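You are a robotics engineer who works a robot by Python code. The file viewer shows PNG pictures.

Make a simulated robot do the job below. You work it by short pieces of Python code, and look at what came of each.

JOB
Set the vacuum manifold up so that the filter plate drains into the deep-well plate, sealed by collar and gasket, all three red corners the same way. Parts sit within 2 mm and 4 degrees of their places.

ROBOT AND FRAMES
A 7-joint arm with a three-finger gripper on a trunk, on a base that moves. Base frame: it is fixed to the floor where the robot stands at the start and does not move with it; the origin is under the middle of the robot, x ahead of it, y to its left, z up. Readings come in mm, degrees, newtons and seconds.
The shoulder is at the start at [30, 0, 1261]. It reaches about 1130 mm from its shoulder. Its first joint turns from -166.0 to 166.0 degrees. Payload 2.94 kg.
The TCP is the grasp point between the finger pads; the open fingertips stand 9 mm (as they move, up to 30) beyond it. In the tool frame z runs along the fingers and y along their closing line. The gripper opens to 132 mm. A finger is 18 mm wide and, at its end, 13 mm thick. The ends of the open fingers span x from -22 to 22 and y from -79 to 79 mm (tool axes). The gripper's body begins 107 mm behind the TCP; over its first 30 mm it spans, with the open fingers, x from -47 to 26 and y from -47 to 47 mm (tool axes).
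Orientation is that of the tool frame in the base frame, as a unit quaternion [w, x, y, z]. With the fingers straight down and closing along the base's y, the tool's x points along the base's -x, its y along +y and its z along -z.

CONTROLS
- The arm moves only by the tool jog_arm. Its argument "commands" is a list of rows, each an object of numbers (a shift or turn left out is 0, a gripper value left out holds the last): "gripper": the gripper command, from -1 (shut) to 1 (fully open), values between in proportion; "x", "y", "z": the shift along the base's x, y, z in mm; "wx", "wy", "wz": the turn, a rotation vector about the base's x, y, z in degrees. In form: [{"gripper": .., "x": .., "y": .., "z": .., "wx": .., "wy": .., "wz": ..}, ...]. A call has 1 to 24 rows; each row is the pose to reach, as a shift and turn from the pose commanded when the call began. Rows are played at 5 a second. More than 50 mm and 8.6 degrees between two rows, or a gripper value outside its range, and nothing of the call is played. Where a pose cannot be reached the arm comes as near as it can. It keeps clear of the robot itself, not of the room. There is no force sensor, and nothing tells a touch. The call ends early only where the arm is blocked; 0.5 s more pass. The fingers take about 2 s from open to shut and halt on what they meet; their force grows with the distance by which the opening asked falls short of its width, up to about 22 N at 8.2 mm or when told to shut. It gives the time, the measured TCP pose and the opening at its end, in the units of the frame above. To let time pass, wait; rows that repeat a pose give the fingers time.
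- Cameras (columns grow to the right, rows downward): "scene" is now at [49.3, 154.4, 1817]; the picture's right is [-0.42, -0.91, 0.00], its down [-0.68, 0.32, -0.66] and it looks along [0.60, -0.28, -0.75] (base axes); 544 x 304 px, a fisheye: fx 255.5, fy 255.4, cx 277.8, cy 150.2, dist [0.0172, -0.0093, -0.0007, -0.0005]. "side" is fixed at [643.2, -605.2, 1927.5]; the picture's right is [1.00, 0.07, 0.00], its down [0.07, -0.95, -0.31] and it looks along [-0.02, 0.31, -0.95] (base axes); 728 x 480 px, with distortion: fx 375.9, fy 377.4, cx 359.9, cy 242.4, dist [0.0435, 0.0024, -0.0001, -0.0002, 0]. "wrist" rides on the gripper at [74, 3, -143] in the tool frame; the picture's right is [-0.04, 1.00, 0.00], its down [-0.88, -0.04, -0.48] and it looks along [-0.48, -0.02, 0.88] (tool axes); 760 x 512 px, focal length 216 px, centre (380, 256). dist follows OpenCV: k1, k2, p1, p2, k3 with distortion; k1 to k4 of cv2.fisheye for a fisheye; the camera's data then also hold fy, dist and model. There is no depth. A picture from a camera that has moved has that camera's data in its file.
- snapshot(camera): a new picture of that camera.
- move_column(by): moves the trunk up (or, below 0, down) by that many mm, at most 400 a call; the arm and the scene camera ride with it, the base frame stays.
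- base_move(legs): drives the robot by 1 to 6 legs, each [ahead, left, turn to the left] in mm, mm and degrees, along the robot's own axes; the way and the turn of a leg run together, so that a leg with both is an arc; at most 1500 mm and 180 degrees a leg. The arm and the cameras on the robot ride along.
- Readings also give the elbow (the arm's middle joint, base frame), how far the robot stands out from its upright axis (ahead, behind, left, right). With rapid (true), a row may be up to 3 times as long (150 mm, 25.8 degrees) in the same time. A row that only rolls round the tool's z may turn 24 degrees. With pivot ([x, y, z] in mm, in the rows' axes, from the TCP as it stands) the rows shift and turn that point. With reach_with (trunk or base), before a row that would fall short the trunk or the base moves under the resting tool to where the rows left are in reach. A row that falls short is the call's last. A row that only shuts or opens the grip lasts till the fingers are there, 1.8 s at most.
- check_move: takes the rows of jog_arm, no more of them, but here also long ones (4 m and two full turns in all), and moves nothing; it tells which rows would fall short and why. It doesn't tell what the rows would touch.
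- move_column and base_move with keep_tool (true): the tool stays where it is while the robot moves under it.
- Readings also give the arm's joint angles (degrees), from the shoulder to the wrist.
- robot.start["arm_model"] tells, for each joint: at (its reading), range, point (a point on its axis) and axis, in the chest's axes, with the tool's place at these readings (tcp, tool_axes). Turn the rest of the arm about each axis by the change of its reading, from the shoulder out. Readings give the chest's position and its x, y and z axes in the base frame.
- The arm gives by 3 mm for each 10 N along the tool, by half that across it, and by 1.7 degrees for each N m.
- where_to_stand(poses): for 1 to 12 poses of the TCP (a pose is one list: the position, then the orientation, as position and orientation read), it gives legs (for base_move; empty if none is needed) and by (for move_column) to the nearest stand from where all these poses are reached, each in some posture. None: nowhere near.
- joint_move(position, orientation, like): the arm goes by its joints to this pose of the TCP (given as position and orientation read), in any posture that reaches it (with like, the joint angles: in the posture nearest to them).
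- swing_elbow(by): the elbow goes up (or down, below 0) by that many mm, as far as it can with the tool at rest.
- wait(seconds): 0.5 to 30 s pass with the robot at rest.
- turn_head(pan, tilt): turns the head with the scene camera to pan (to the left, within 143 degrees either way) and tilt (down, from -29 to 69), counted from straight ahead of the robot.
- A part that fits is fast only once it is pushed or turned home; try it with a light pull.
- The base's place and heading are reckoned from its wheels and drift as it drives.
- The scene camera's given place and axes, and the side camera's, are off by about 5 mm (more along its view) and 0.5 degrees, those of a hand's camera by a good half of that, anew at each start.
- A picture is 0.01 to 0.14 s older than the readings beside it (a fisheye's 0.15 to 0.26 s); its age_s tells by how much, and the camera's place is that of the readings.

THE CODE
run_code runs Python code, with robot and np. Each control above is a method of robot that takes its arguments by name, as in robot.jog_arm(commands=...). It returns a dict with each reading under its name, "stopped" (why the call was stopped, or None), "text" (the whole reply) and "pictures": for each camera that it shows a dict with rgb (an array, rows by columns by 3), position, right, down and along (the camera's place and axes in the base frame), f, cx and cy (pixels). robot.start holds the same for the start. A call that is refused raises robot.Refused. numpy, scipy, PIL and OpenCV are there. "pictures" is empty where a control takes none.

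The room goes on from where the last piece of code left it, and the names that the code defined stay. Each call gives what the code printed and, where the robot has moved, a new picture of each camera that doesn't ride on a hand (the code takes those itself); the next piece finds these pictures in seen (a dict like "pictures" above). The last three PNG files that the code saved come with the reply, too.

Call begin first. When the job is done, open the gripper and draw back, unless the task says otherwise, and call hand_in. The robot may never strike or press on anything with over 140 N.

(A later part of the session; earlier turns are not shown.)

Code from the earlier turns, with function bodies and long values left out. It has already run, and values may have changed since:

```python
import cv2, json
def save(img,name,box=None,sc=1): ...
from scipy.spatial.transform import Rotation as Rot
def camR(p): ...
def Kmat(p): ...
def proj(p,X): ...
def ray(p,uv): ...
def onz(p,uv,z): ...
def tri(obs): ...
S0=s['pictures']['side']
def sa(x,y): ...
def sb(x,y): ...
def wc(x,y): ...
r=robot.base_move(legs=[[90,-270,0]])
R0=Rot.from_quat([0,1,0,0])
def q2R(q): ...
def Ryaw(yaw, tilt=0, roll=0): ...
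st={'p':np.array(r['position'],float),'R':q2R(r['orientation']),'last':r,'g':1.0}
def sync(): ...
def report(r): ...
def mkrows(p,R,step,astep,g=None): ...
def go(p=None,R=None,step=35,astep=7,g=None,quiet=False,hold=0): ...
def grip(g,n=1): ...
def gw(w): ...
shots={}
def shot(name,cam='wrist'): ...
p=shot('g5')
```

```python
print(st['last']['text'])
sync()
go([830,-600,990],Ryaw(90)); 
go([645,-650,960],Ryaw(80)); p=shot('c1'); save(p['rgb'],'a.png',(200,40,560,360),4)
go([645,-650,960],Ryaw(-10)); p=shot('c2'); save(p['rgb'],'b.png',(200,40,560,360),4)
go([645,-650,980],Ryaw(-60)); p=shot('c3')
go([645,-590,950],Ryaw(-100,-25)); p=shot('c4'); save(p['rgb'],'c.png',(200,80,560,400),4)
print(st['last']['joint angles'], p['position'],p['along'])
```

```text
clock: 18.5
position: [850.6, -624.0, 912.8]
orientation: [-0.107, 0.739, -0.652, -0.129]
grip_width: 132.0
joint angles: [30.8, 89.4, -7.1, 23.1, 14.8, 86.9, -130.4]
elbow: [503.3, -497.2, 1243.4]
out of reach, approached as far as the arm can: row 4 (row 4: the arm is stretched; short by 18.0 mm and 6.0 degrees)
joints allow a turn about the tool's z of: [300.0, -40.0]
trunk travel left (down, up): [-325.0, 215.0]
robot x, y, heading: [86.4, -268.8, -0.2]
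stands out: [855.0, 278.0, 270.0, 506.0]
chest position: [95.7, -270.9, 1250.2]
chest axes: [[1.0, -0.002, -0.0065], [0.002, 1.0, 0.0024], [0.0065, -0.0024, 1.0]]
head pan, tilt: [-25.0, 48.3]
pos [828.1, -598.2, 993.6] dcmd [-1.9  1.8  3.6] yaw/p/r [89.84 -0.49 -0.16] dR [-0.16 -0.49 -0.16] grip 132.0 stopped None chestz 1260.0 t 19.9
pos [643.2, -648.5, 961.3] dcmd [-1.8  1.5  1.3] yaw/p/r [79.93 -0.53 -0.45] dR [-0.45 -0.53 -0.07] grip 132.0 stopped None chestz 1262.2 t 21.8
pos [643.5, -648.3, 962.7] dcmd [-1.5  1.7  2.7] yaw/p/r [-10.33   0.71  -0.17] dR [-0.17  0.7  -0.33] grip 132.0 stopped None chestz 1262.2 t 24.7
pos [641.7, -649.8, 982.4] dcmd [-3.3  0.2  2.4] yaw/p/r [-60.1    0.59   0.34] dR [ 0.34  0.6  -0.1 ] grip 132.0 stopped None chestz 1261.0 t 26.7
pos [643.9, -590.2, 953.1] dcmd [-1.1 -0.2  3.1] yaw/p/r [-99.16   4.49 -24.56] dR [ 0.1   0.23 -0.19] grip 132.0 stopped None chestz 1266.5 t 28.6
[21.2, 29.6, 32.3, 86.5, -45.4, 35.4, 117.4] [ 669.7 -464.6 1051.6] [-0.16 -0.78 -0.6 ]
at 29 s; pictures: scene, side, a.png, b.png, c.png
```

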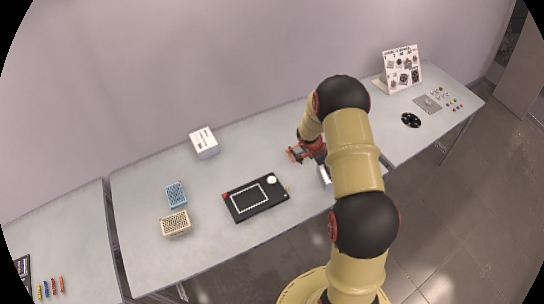

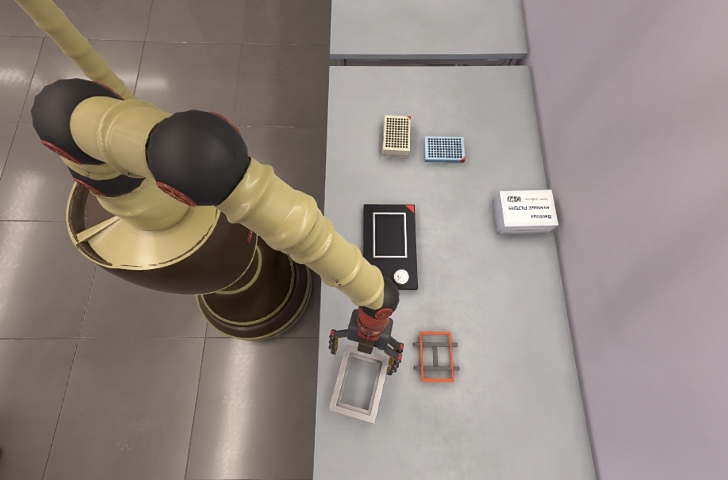

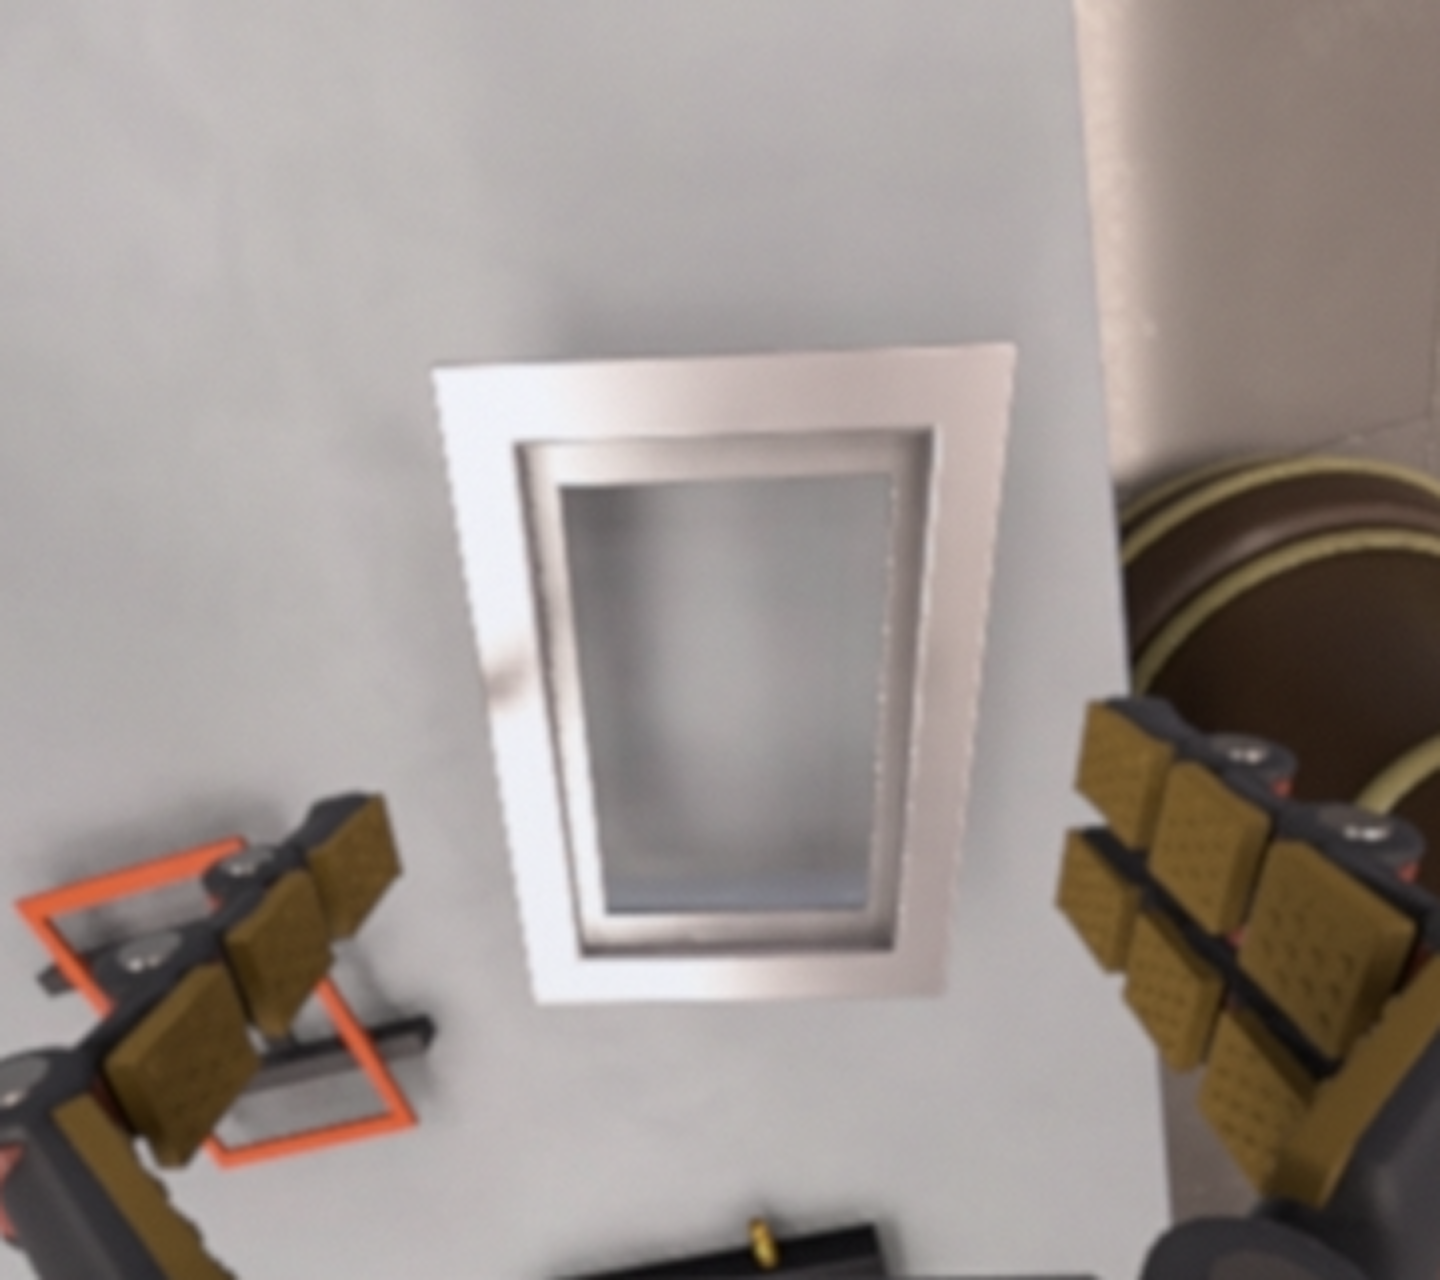

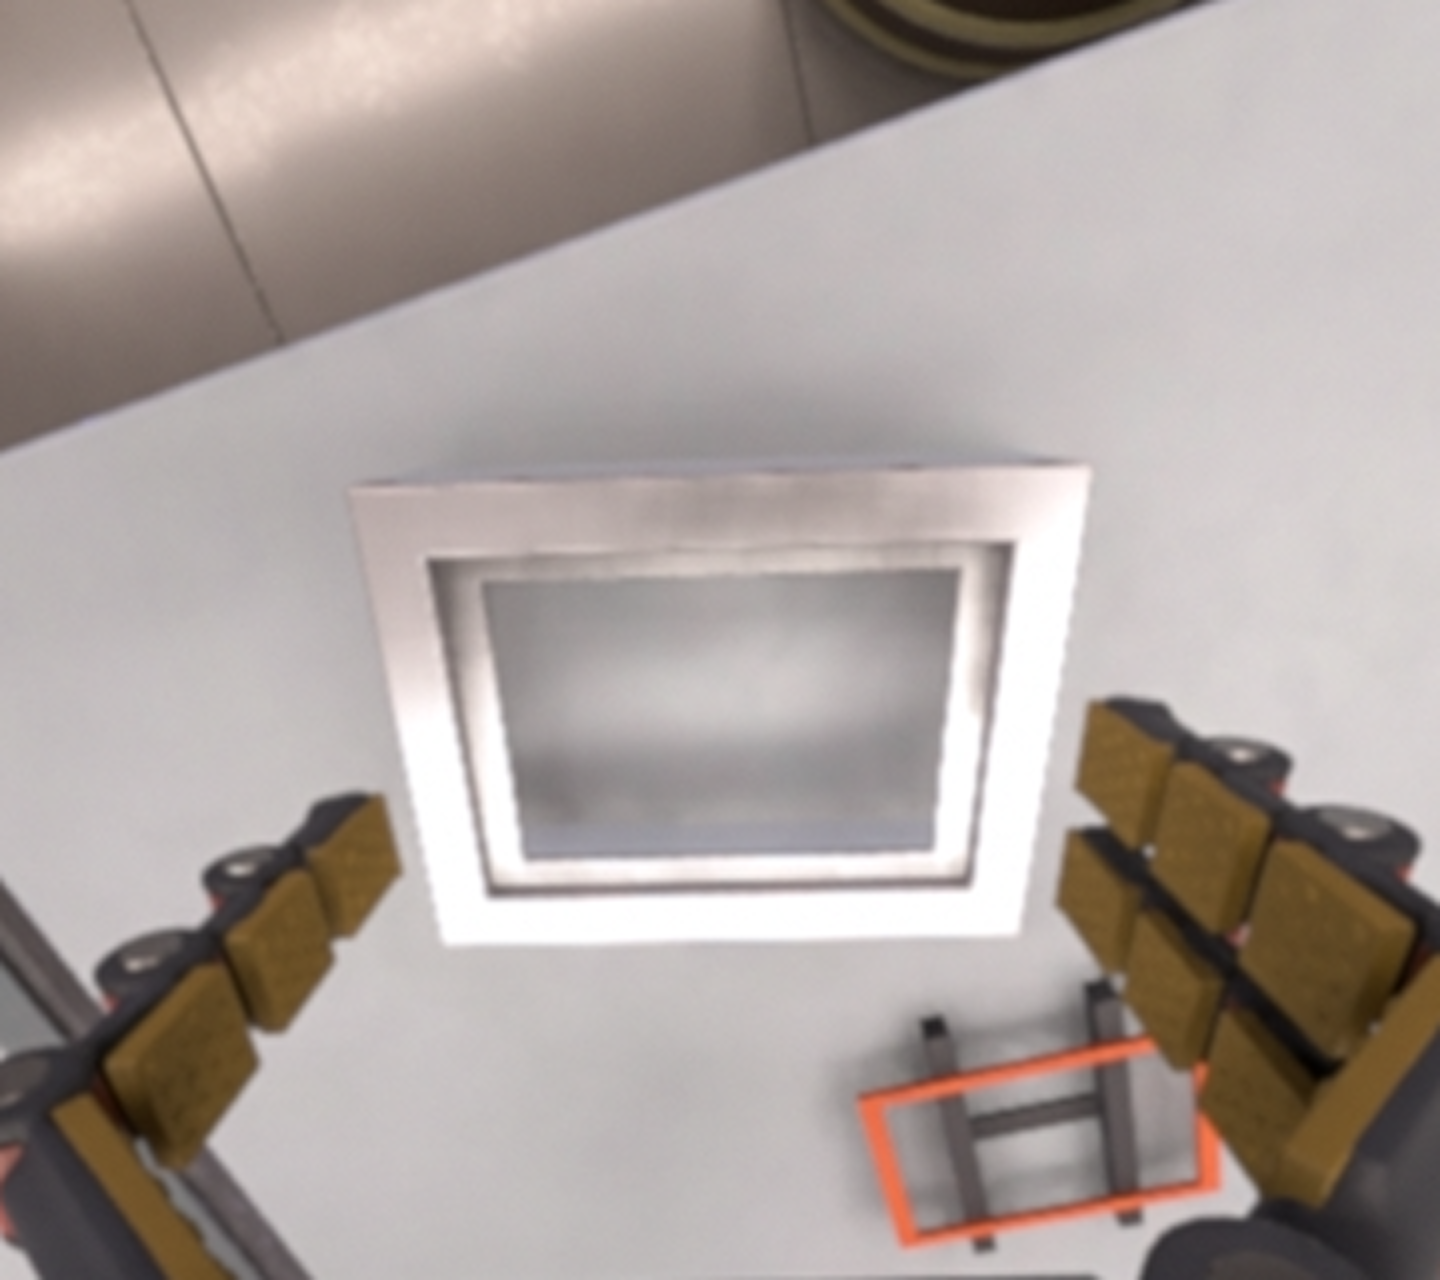

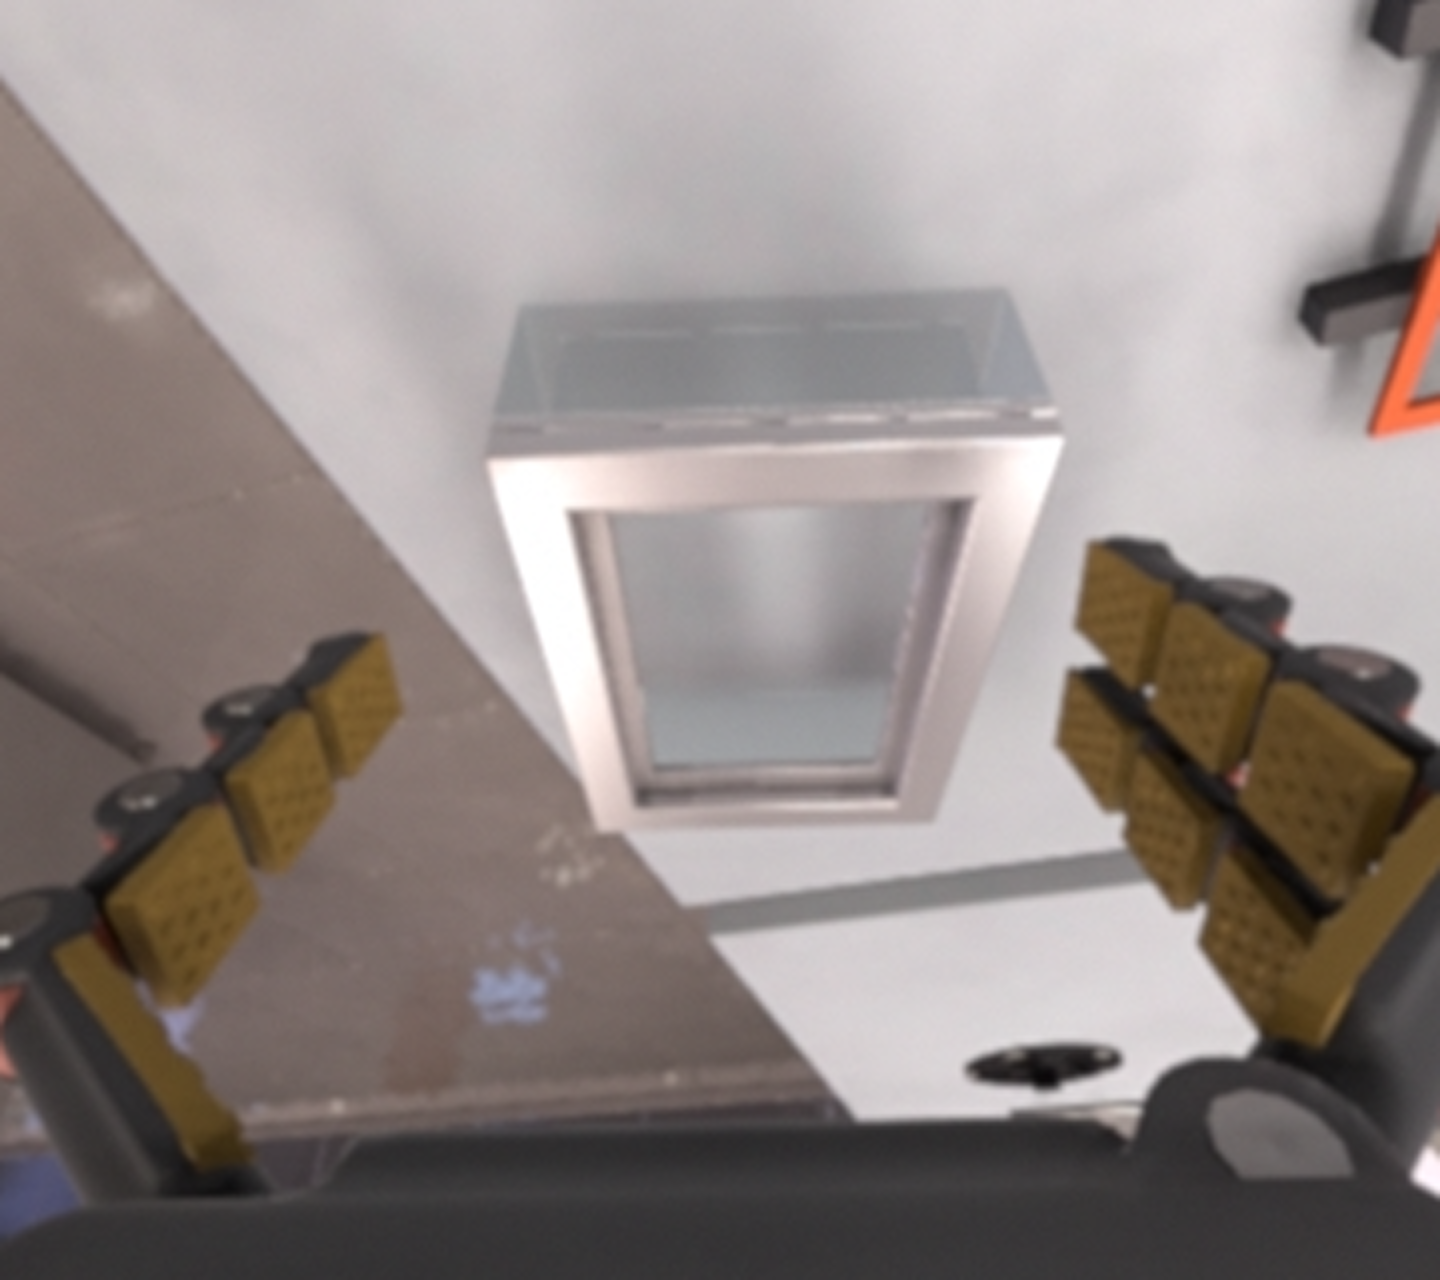

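```python
go([660,-500,1010],Ryaw(-87)); 
go([704,-232,940],Ryaw(-87)); p=shot('m1'); save(p['rgb'],'a.png',(200,40,560,360),4)
go([704,-232,980],Ryaw(-45)); p=shot('m2')
go([704,-232,935],Ryaw(3)); p=shot('m3'); 
go([660,-232,930],Ryaw(3,-25)); p=shot('m4'); save(p['rgb'],'b.png',(160,80,600,400),3)
go([704,-232,990],Ryaw(45)); p=shot('m5')
go([704,-232,935],Ryaw(93)); p=shot('m6'); save(p['rgb'],'c.png',(200,40,560,360),4)
print(st['last']['joint angles'], p['position'],p['along'])
```

```text
pos [656.5, -500.0, 1013.0] dcmd [-3.5  0.   3. ] yaw/p/r [-86.92   0.73   0.06] dR [0.06 0.73 0.08] grip 132.0 stopped None chestz 1266.5 t 30.1
pos [702.5, -231.9, 942.4] dcmd [-1.5  0.1  2.4] yaw/p/r [-87.08   0.74   0.22] dR [ 0.22  0.74 -0.08] grip 132.0 stopped None chestz 1265.4 t 33.0
pos [701.7, -230.5, 982.3] dcmd [-2.3  1.5  2.3] yaw/p/r [-44.82   0.45  -0.19] dR [-0.19  0.45  0.18] grip 132.0 stopped None chestz 1266.4 t 34.6
pos [702.8, -230.1, 938.3] dcmd [-1.2  1.9  3.3] yaw/p/r [ 3.09  0.21 -0.69] dR [-0.69  0.21  0.09] grip 132.0 stopped None chestz 1266.4 t 36.4
pos [657.7, -231.5, 932.1] dcmd [-2.3  0.5  2.1] yaw/p/r [  3.01 -24.46   0.89] dR [-0.38  0.5  -0.27] grip 132.0 stopped None chestz 1266.6 t 38.5
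pos [701.5, -232.9, 992.7] dcmd [-2.5 -0.9  2.7] yaw/p/r [45.03  0.05 -0.77] dR [-0.77  0.05  0.03] grip 132.0 stopped None chestz 1257.8 t 41.0
pos [702.8, -232.9, 937.8] dcmd [-1.2 -0.9  2.8] yaw/p/r [92.59 -0.33 -0.48] dR [-0.48 -0.34 -0.41] grip 132.0 stopped None chestz 1257.8 t 43.6
[-3.6, 15.1, 57.7, 68.0, -0.6, 38.7, -88.6] [ 702.7 -304.6 1080.7] [ 0.01  0.47 -0.88]
at 44 s; pictures: scene, side, a.png, b.png, c.png
```

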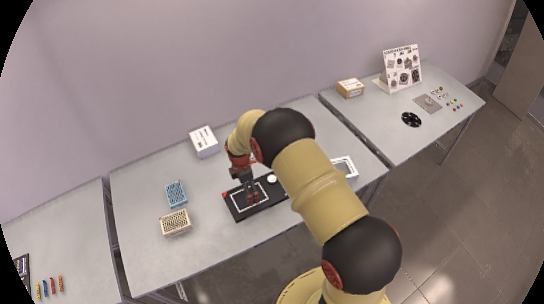

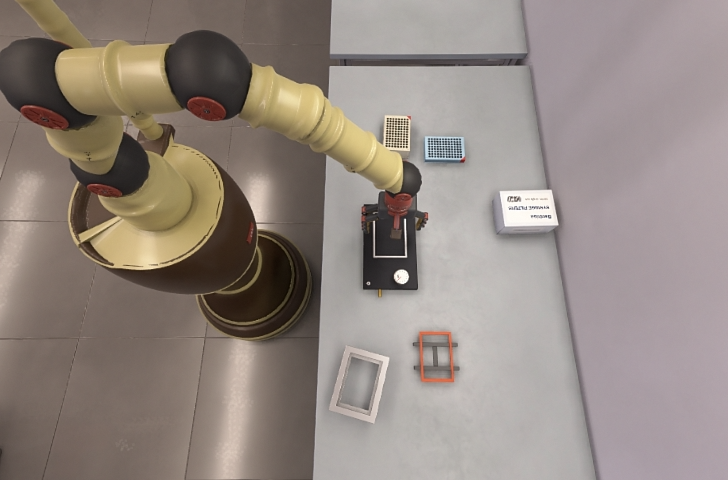

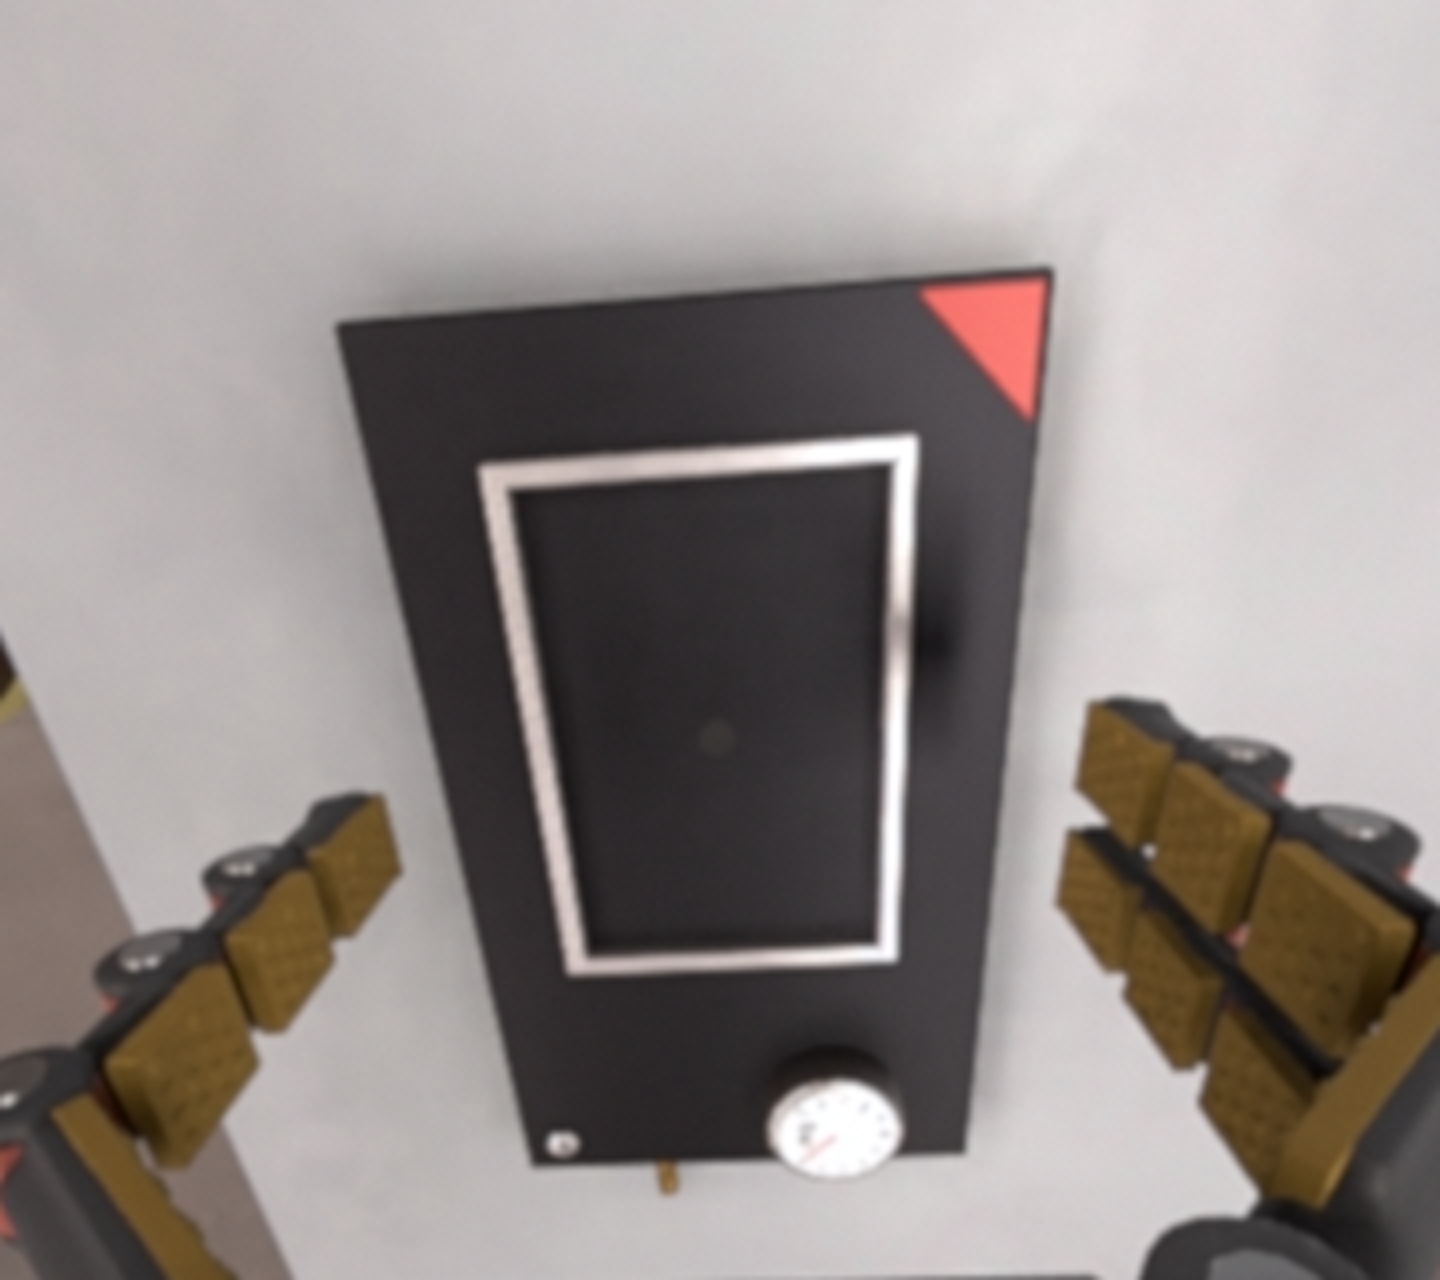

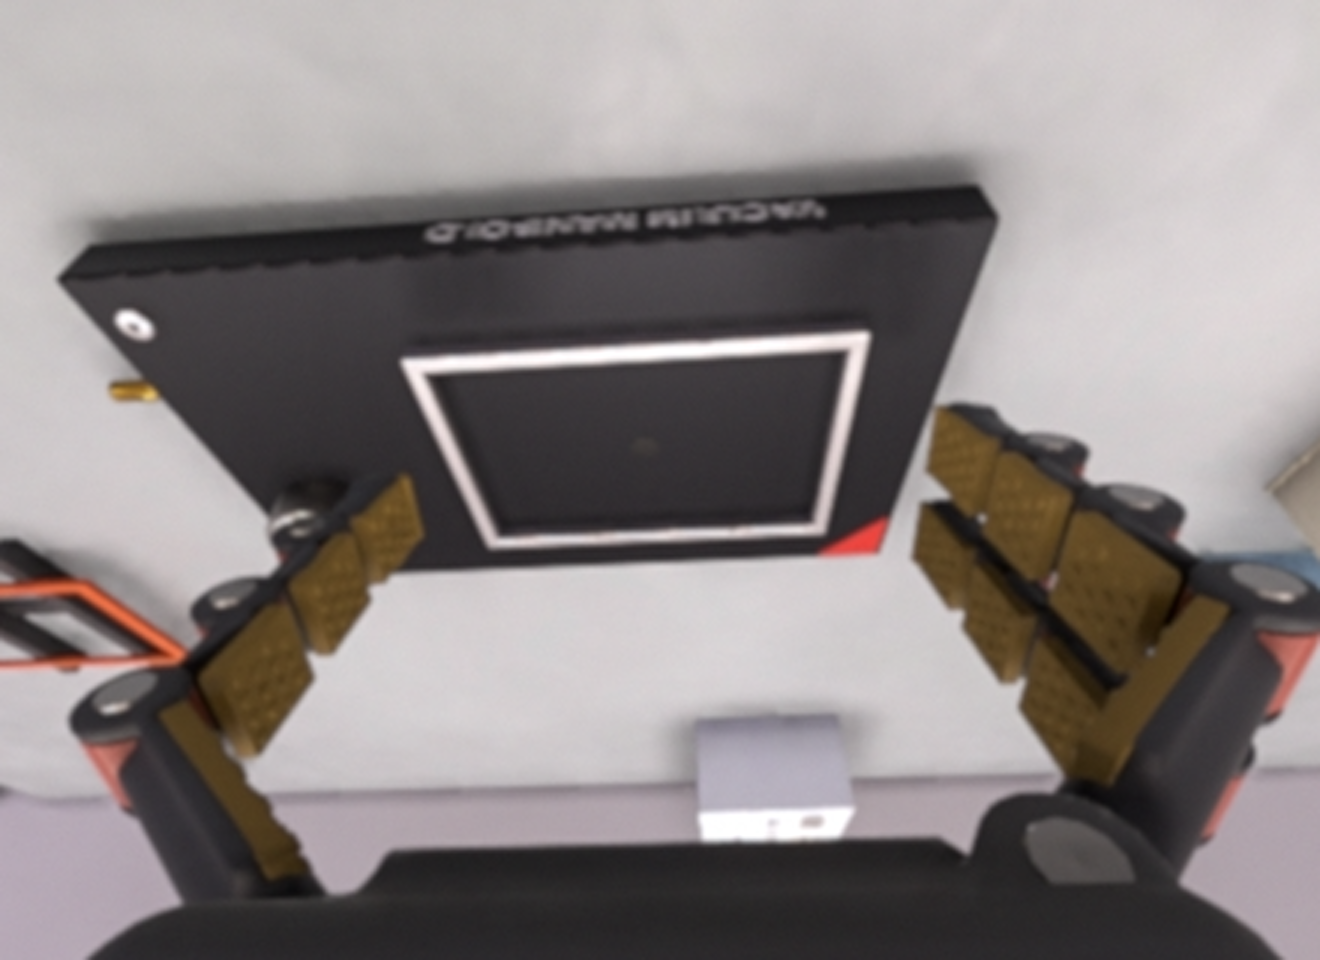

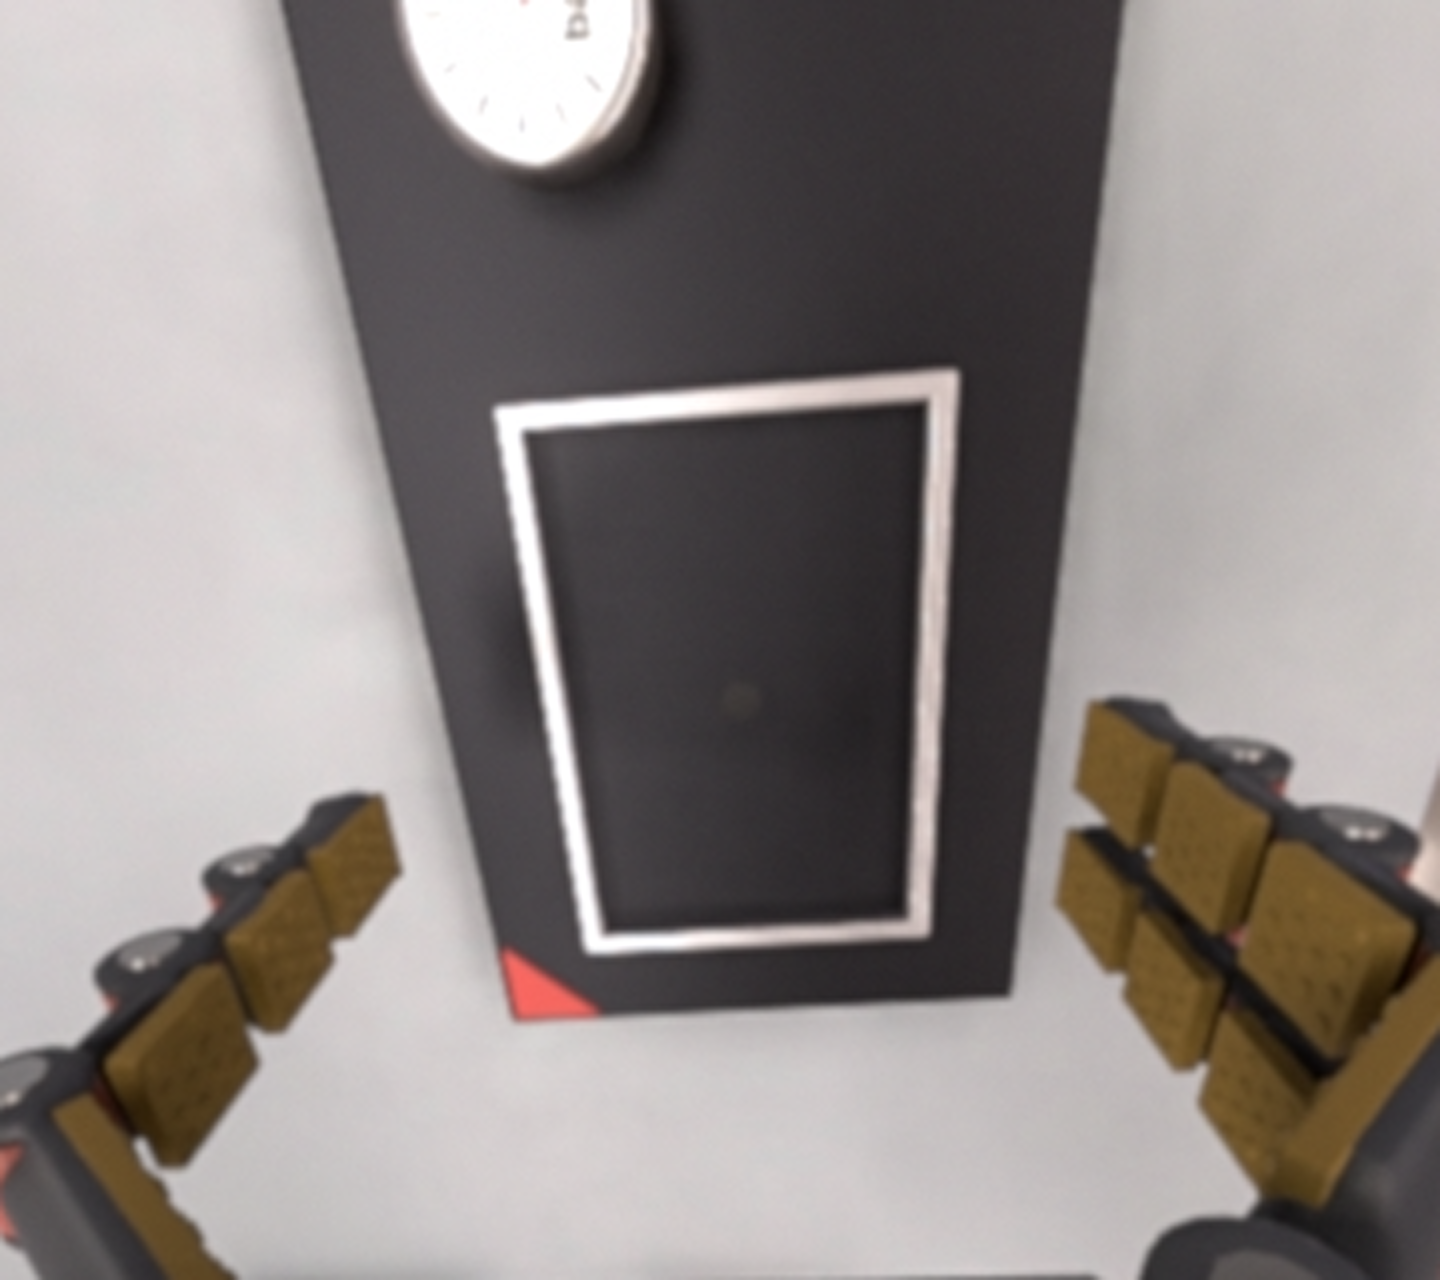

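```python
sync()
go([710,-50,1000],Ryaw(93)); 
go([710,50,940],Ryaw(93,-25)); p=shot('d1'); save(p['rgb'],'a.png',(160,80,560,360),4)
go([710,112,945],Ryaw(93)); p=shot('d2'); 
go([710,112,970],Ryaw(30)); p=shot('d3'); 
go([710,112,945],Ryaw(-60)); p=shot('d4'); 
go([670,112,935],Ryaw(3,-25)); p=shot('d5'); save(p['rgb'],'b.png',(160,80,560,360),4)
go([830,80,980],Ryaw(3)); p=shot('f0')
go([864,79,925],Ryaw(3)); p=shot('f1'); save(p['rgb'],'c.png',(200,80,560,360),4)
print(st['last']['text'])
```

```text
pos [709.0, -50.2, 999.9] dcmd [-1.  -0.2 -0.1] yaw/p/r [93.4  -0.17 -0.16] dR [-0.16 -0.17  0.4 ] grip 132.0 stopped None chestz 1258.6 t 45.3
pos [711.4, 51.9, 941.4] dcmd [1.4 1.9 1.4] yaw/p/r [92.89  0.8  24.65] dR [-0.32 -0.5  -0.04] grip 132.0 stopped None chestz 1253.2 t 46.6
pos [711.1, 111.7, 943.4] dcmd [ 1.1 -0.3 -1.6] yaw/p/r [93.16 -0.4   0.25] dR [ 0.25 -0.4   0.16] grip 132.0 stopped None chestz 1251.8 t 48.0
pos [709.5, 112.3, 970.2] dcmd [-0.5  0.3  0.2] yaw/p/r [30.27 -0.11  0.03] dR [ 0.03 -0.11  0.27] grip 132.0 stopped None chestz 1251.8 t 51.0
pos [710.0, 113.6, 944.6] dcmd [ 0.   1.6 -0.4] yaw/p/r [-60.26   0.43  -0.28] dR [-0.28  0.43 -0.26] grip 132.0 stopped None chestz 1251.8 t 53.9
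pos [669.2, 114.2, 934.9] dcmd [-0.8  2.2 -0.1] yaw/p/r [  3.49 -25.18   0.9 ] dR [-0.58 -0.22  0.16] grip 132.0 stopped None chestz 1245.6 t 56.4
pos [829.7, 80.6, 981.3] dcmd [-0.3  0.6  1.3] yaw/p/r [ 3.32 -0.12 -0.34] dR [-0.34 -0.12  0.32] grip 132.0 stopped None chestz 1246.2 t 58.3
pos [863.8, 80.8, 923.6] dcmd [-0.2  1.8 -1.4] yaw/p/r [ 3.32 -0.12 -0.34] dR [-0.34 -0.12  0.32] grip 132.0 stopped None chestz 1245.0 t 59.8
clock: 59.8
position: [863.8, 80.8, 923.6]
orientation: [0.001, -0.029, 1.0, -0.003]
grip_width: 132.0
joint angles: [-25.2, 62.8, 17.0, 36.7, -0.4, 63.1, 21.9]
elbow: [505.6, -89.0, 1346.4]
joints allow a turn about the tool's z of: [150.0, -190.0]
trunk travel left (down, up): [-310.0, 230.0]
robot x, y, heading: [86.5, -268.8, -0.2]
stands out: [835.0, 278.0, 440.0, 270.0]
chest position: [96.8, -262.8, 1245.0]
chest axes: [[1.0, -0.002, -0.0068], [0.0019, 1.0, -0.0039], [0.0068, 0.0038, 1.0]]
head pan, tilt: [-25.1, 48.3]
at 60 s; pictures: scene, side, a.png, b.png, c.png
```

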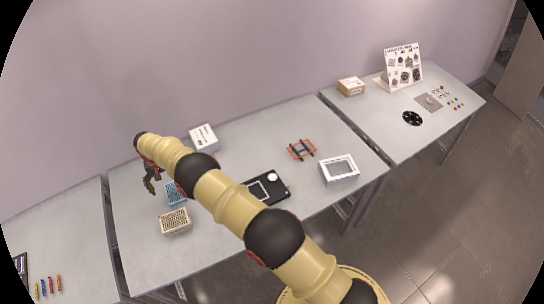

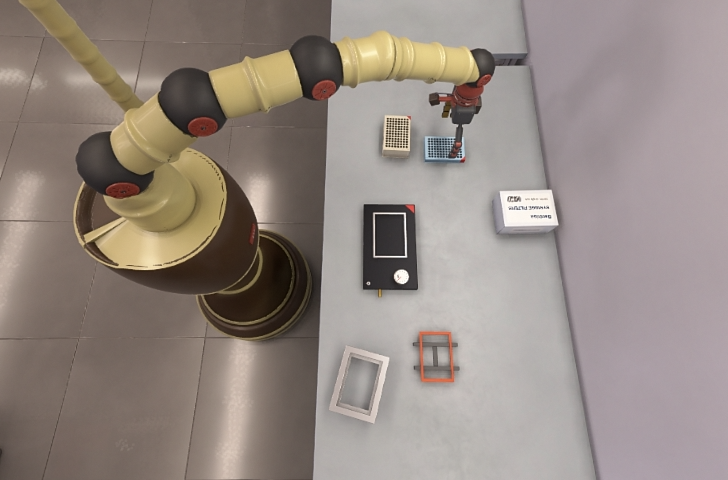

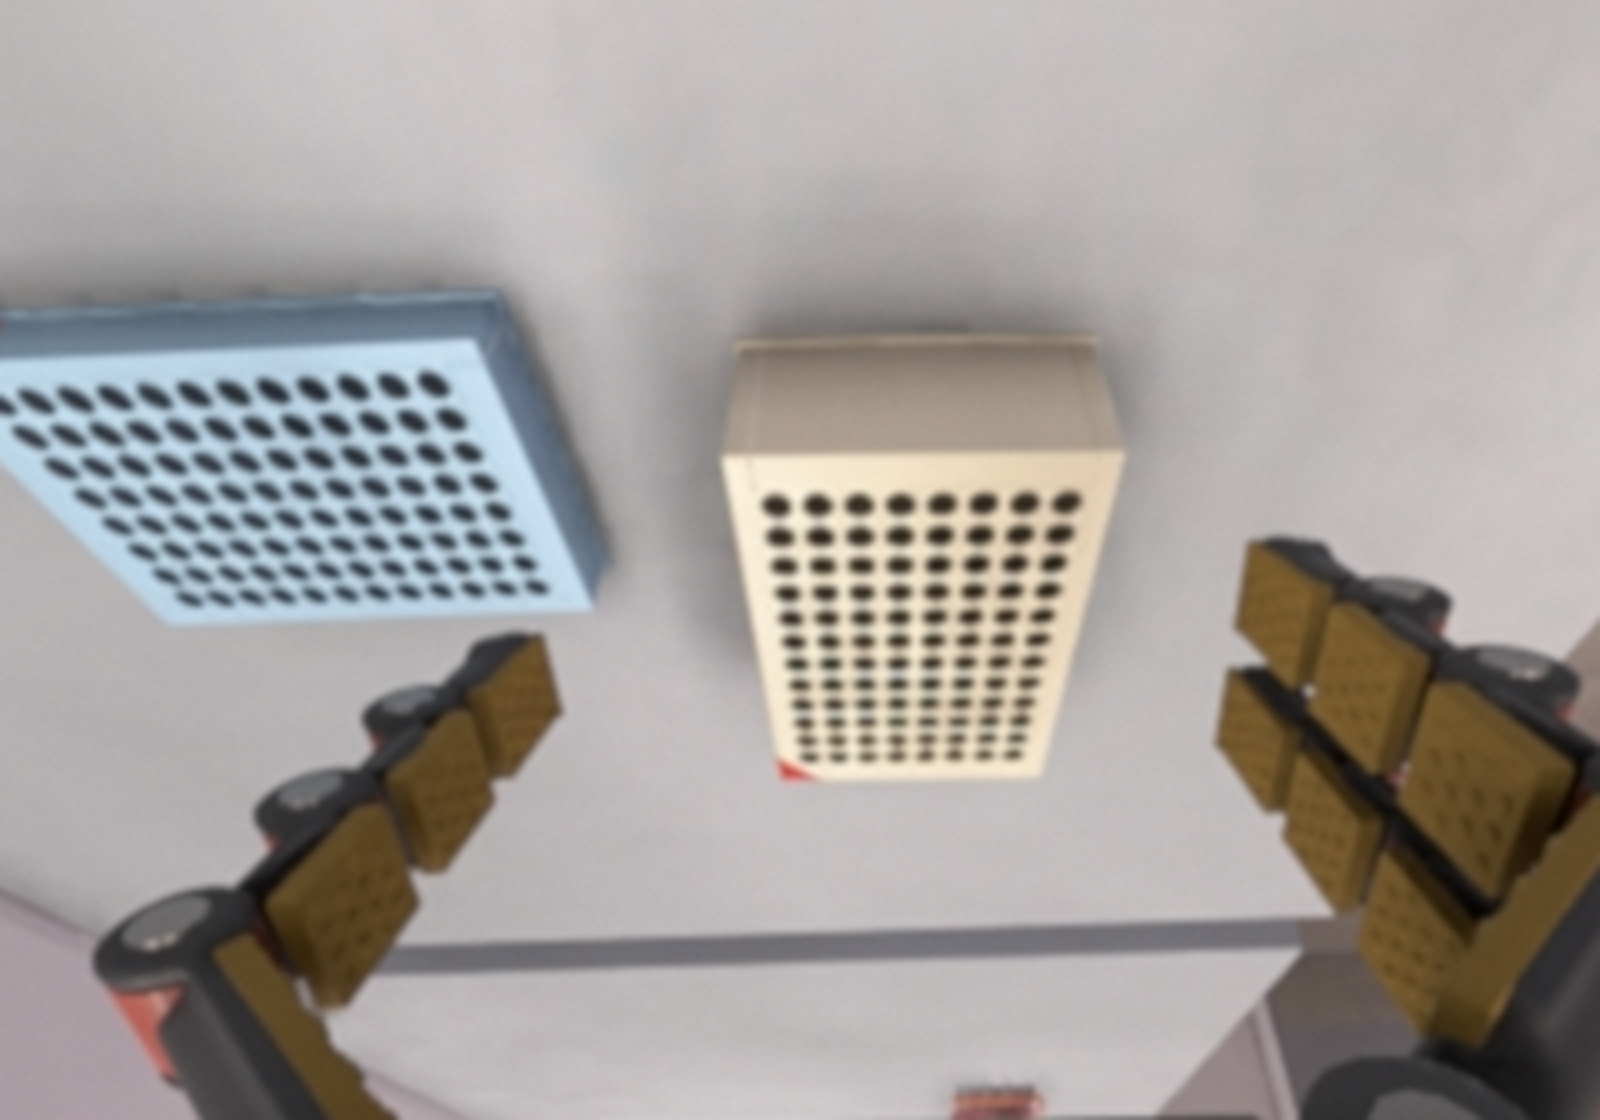

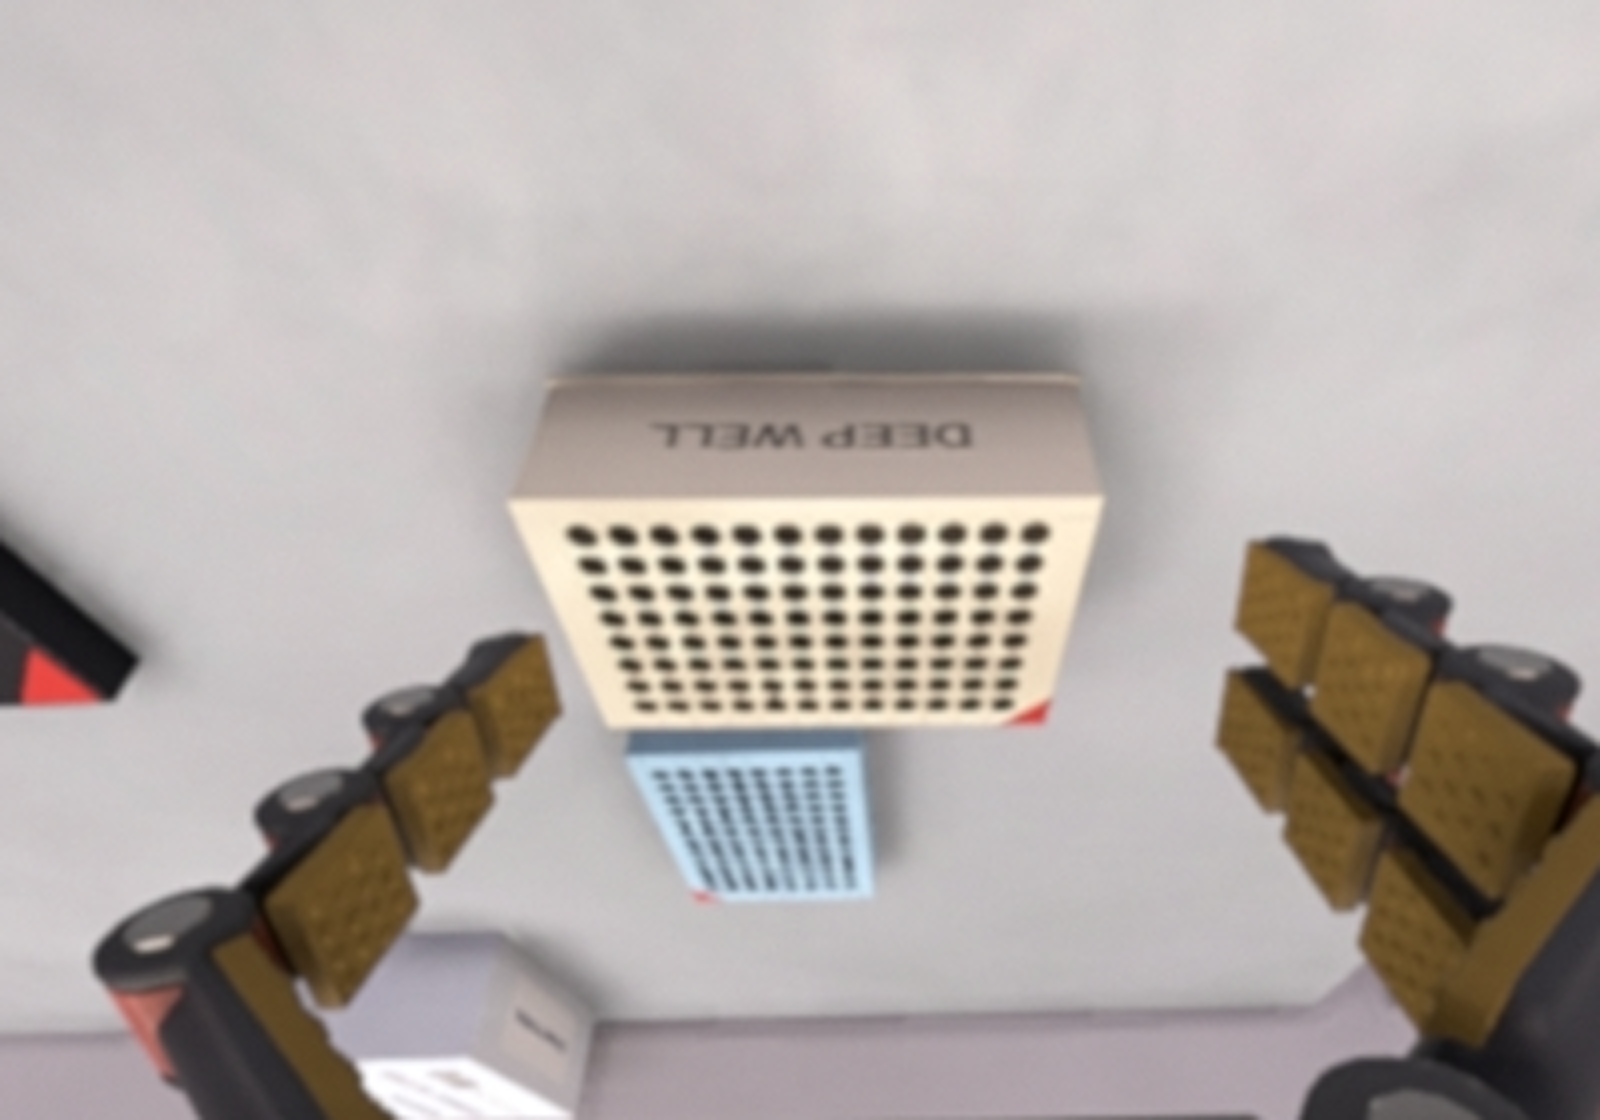

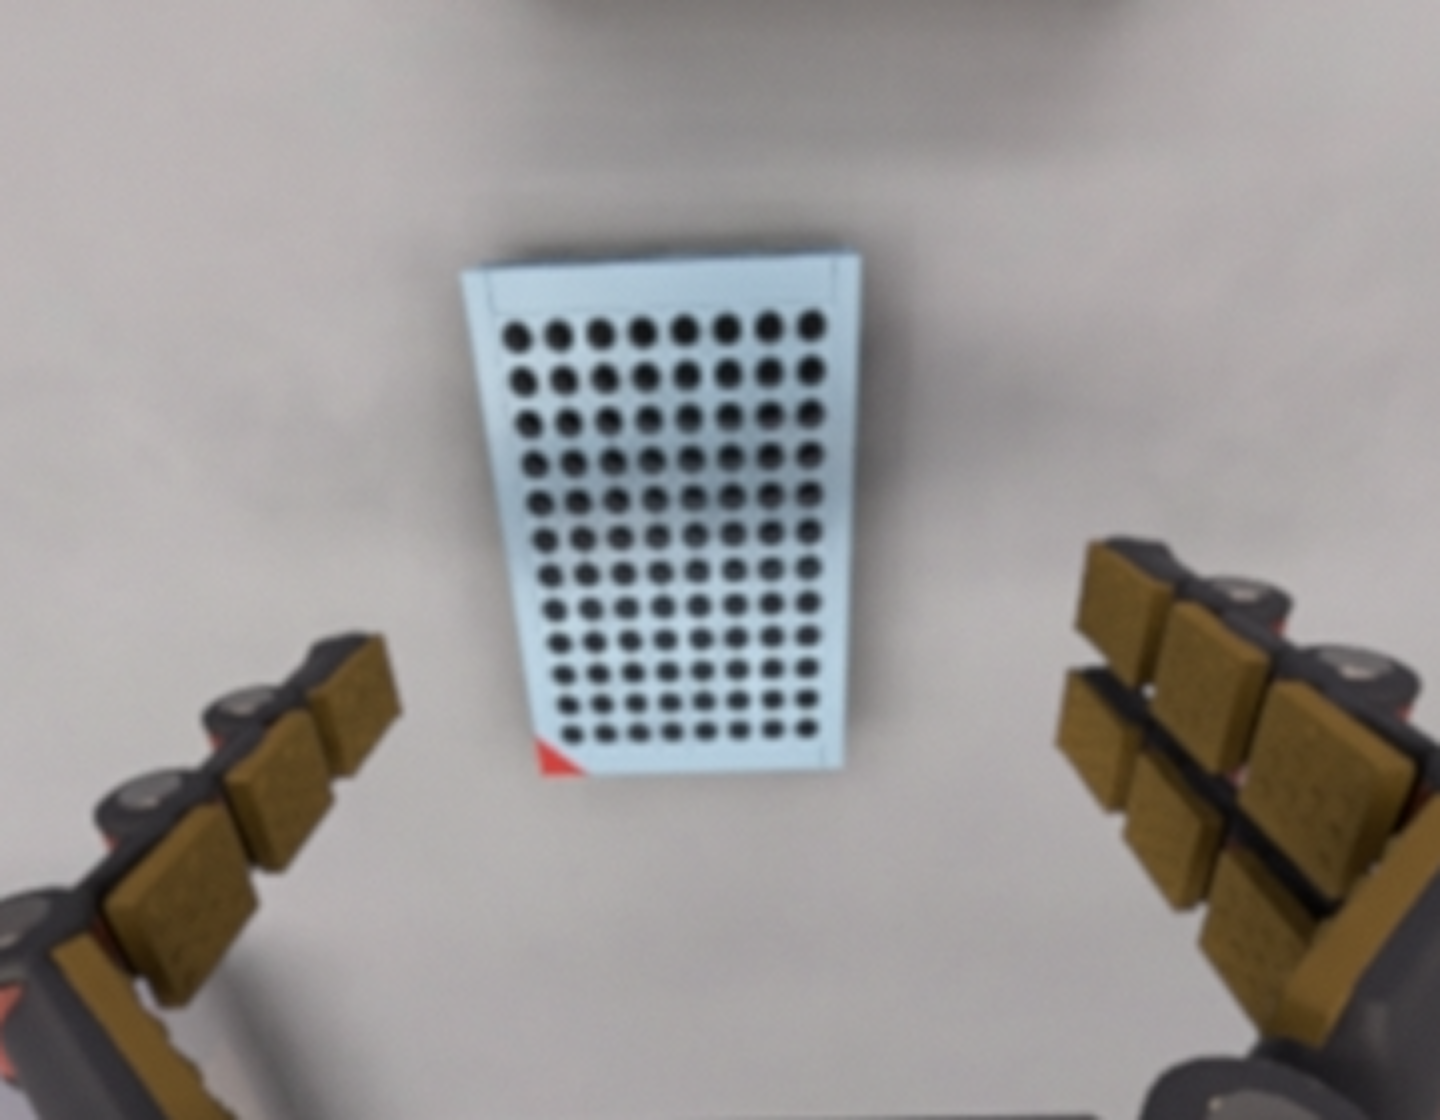

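```python
for k,p in shots.items():
    Rt=q2R(p['q']); print(k,Rt.inv().apply(p['position']-p['tcp']), (Rt.inv()*Rot.from_matrix(camR(p).T)).as_rotvec(degrees=True))
def Rz(a): return Rot.from_euler('z',a,degrees=True)
# object frame: long axis local y, short local x ; red corner at +x,+y
grid=np.array([[(i-3.5)*9,(j-5.5)*9,0] for j in range(12) for i in range(8)],float)
def place(pose,P): # pose: x,y,z,yaw[,rx,ry]
    R=Rz(pose[3])
    if len(pose)>4: R=Rot.from_rotvec([pose[4],pose[5],0],degrees=True)*R
    return R.apply(P)+np.array(pose[:3])
def blobs(img):
    g=img.astype(np.float32).mean(2)
    bg=cv2.morphologyEx(g,cv2.MORPH_CLOSE,cv2.getStructuringElement(cv2.MORPH_ELLIPSE,(15,15)))
    d=(bg-g)/np.maximum(bg,20)
    m=((d>0.42)&(bg>110)).astype(np.uint8)
    n,lab,stt,cen=cv2.connectedComponentsWithStats(m,connectivity=4)
    out=[]
    for i in range(1,n):
        a=stt[i,4]
        if a<5 or a>160 or max(stt[i,2],stt[i,3])>18: continue
        mm=cv2.dilate((lab==i).astype(np.uint8),np.ones((3,3),np.uint8)).astype(bool)&((lab==i)|(lab==0))
        ys,xs=np.nonzero(mm); wv=np.clip(d[ys,xs]-0.25,0,0.35)
        out.append([(xs*wv).sum()/wv.sum(),(ys*wv).sum()/wv.sum()])
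    return np.array(out)
BL={k:blobs(shots[k]['rgb']) for k in ['d1','d2','d3','d4','d5','f0','f1']}
for k,b in BL.items():
    p=shots[k]
    for nm,c,z in [('deep',(710,112),880),('filt',(864,79),862)]:
        X=onz(p,b,z); sel=(np.abs(X[:,0]-c[0])<(45 if nm=='deep' else 70))&(np.abs(X[:,1]-c[1])<(70 if nm=='deep' else 55))
        print(k,nm,sel.sum(),X[sel].mean(0) if sel.sum() else None)
```

```text
c0 [  72.8     3.38 -141.19] [-21.91 -22.73  90.45]
g0 [  73.19    5.29 -142.64] [-21.85 -22.84  90.53]
g1 [  73.8     4.69 -142.79] [-21.78 -22.84  90.54]
g2 [  74.69    4.51 -142.87] [-21.88 -22.99  90.33]
g3 [  73.17    4.07 -142.66] [-22.08 -22.76  90.33]
g4 [  72.33    3.3  -142.51] [-21.8  -22.78  90.41]
g5 [  73.67    2.97 -142.74] [-21.8  -22.98  90.48]
c1 [  72.22    2.69 -143.29] [-21.87 -22.79  90.48]
c2 [  73.97    2.87 -142.47] [-21.99 -22.93  90.35]
c3 [  74.58    4.83 -143.37] [-21.9  -22.92  90.47]
c4 [  74.7     2.77 -143.37] [-21.91 -22.77  90.45]
m1 [  75.81    2.83 -142.7 ] [-21.89 -22.94  90.44]
m2 [  73.78    5.12 -143.4 ] [-21.7  -22.99  90.41]
m3 [  73.99    4.48 -142.04] [-21.72 -22.83  90.35]
m4 [  74.53    3.45 -143.17] [-21.81 -22.92  90.49]
m5 [  72.99    5.01 -141.52] [-21.96 -22.75  90.52]
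m6 [  72.85    2.56 -142.29] [-21.94 -23.02  90.31]
d1 [  74.71    1.95 -141.49] [-21.97 -22.84  90.36]
d2 [  71.91    2.98 -142.42] [-22.03 -22.83  90.4 ]
d3 [  71.7     5.35 -142.94] [-21.83 -22.94  90.2 ]
d4 [  74.29    2.41 -142.77] [-21.95 -22.76  90.29]
d5 [  73.27    3.6  -142.7 ] [-22.04 -22.83  90.55]
f0 [  73.85    4.64 -141.97] [-21.76 -22.88  90.38]
f1 [  72.95    2.77 -144.75] [-21.91 -22.94  90.39]
d1 deep 86 [702.01 105.71 880.  ]
d1 filt 97 [863.18  73.56 862.  ]
d2 deep 96 [701.49  99.69 880.  ]
d2 filt 96 [860.69  68.51 862.  ]
d3 deep 96 [704.62 100.55 880.  ]
d3 filt 62 [854.45  73.22 862.  ]
d4 deep 96 [704.83  95.05 880.  ]
d4 filt 73 [854.88  61.21 862.  ]
d5 deep 96 [715.49  98.97 880.  ]
d5 filt 0 None
f0 deep 96 [700.52  99.58 880.  ]
f0 filt 96 [859.66  70.68 862.  ]
f1 deep 24 [724.89  99.63 880.  ]
f1 filt 96 [860.02  68.91 862.  ]
at 60 s; pictures: none, as the robot has not moved
```

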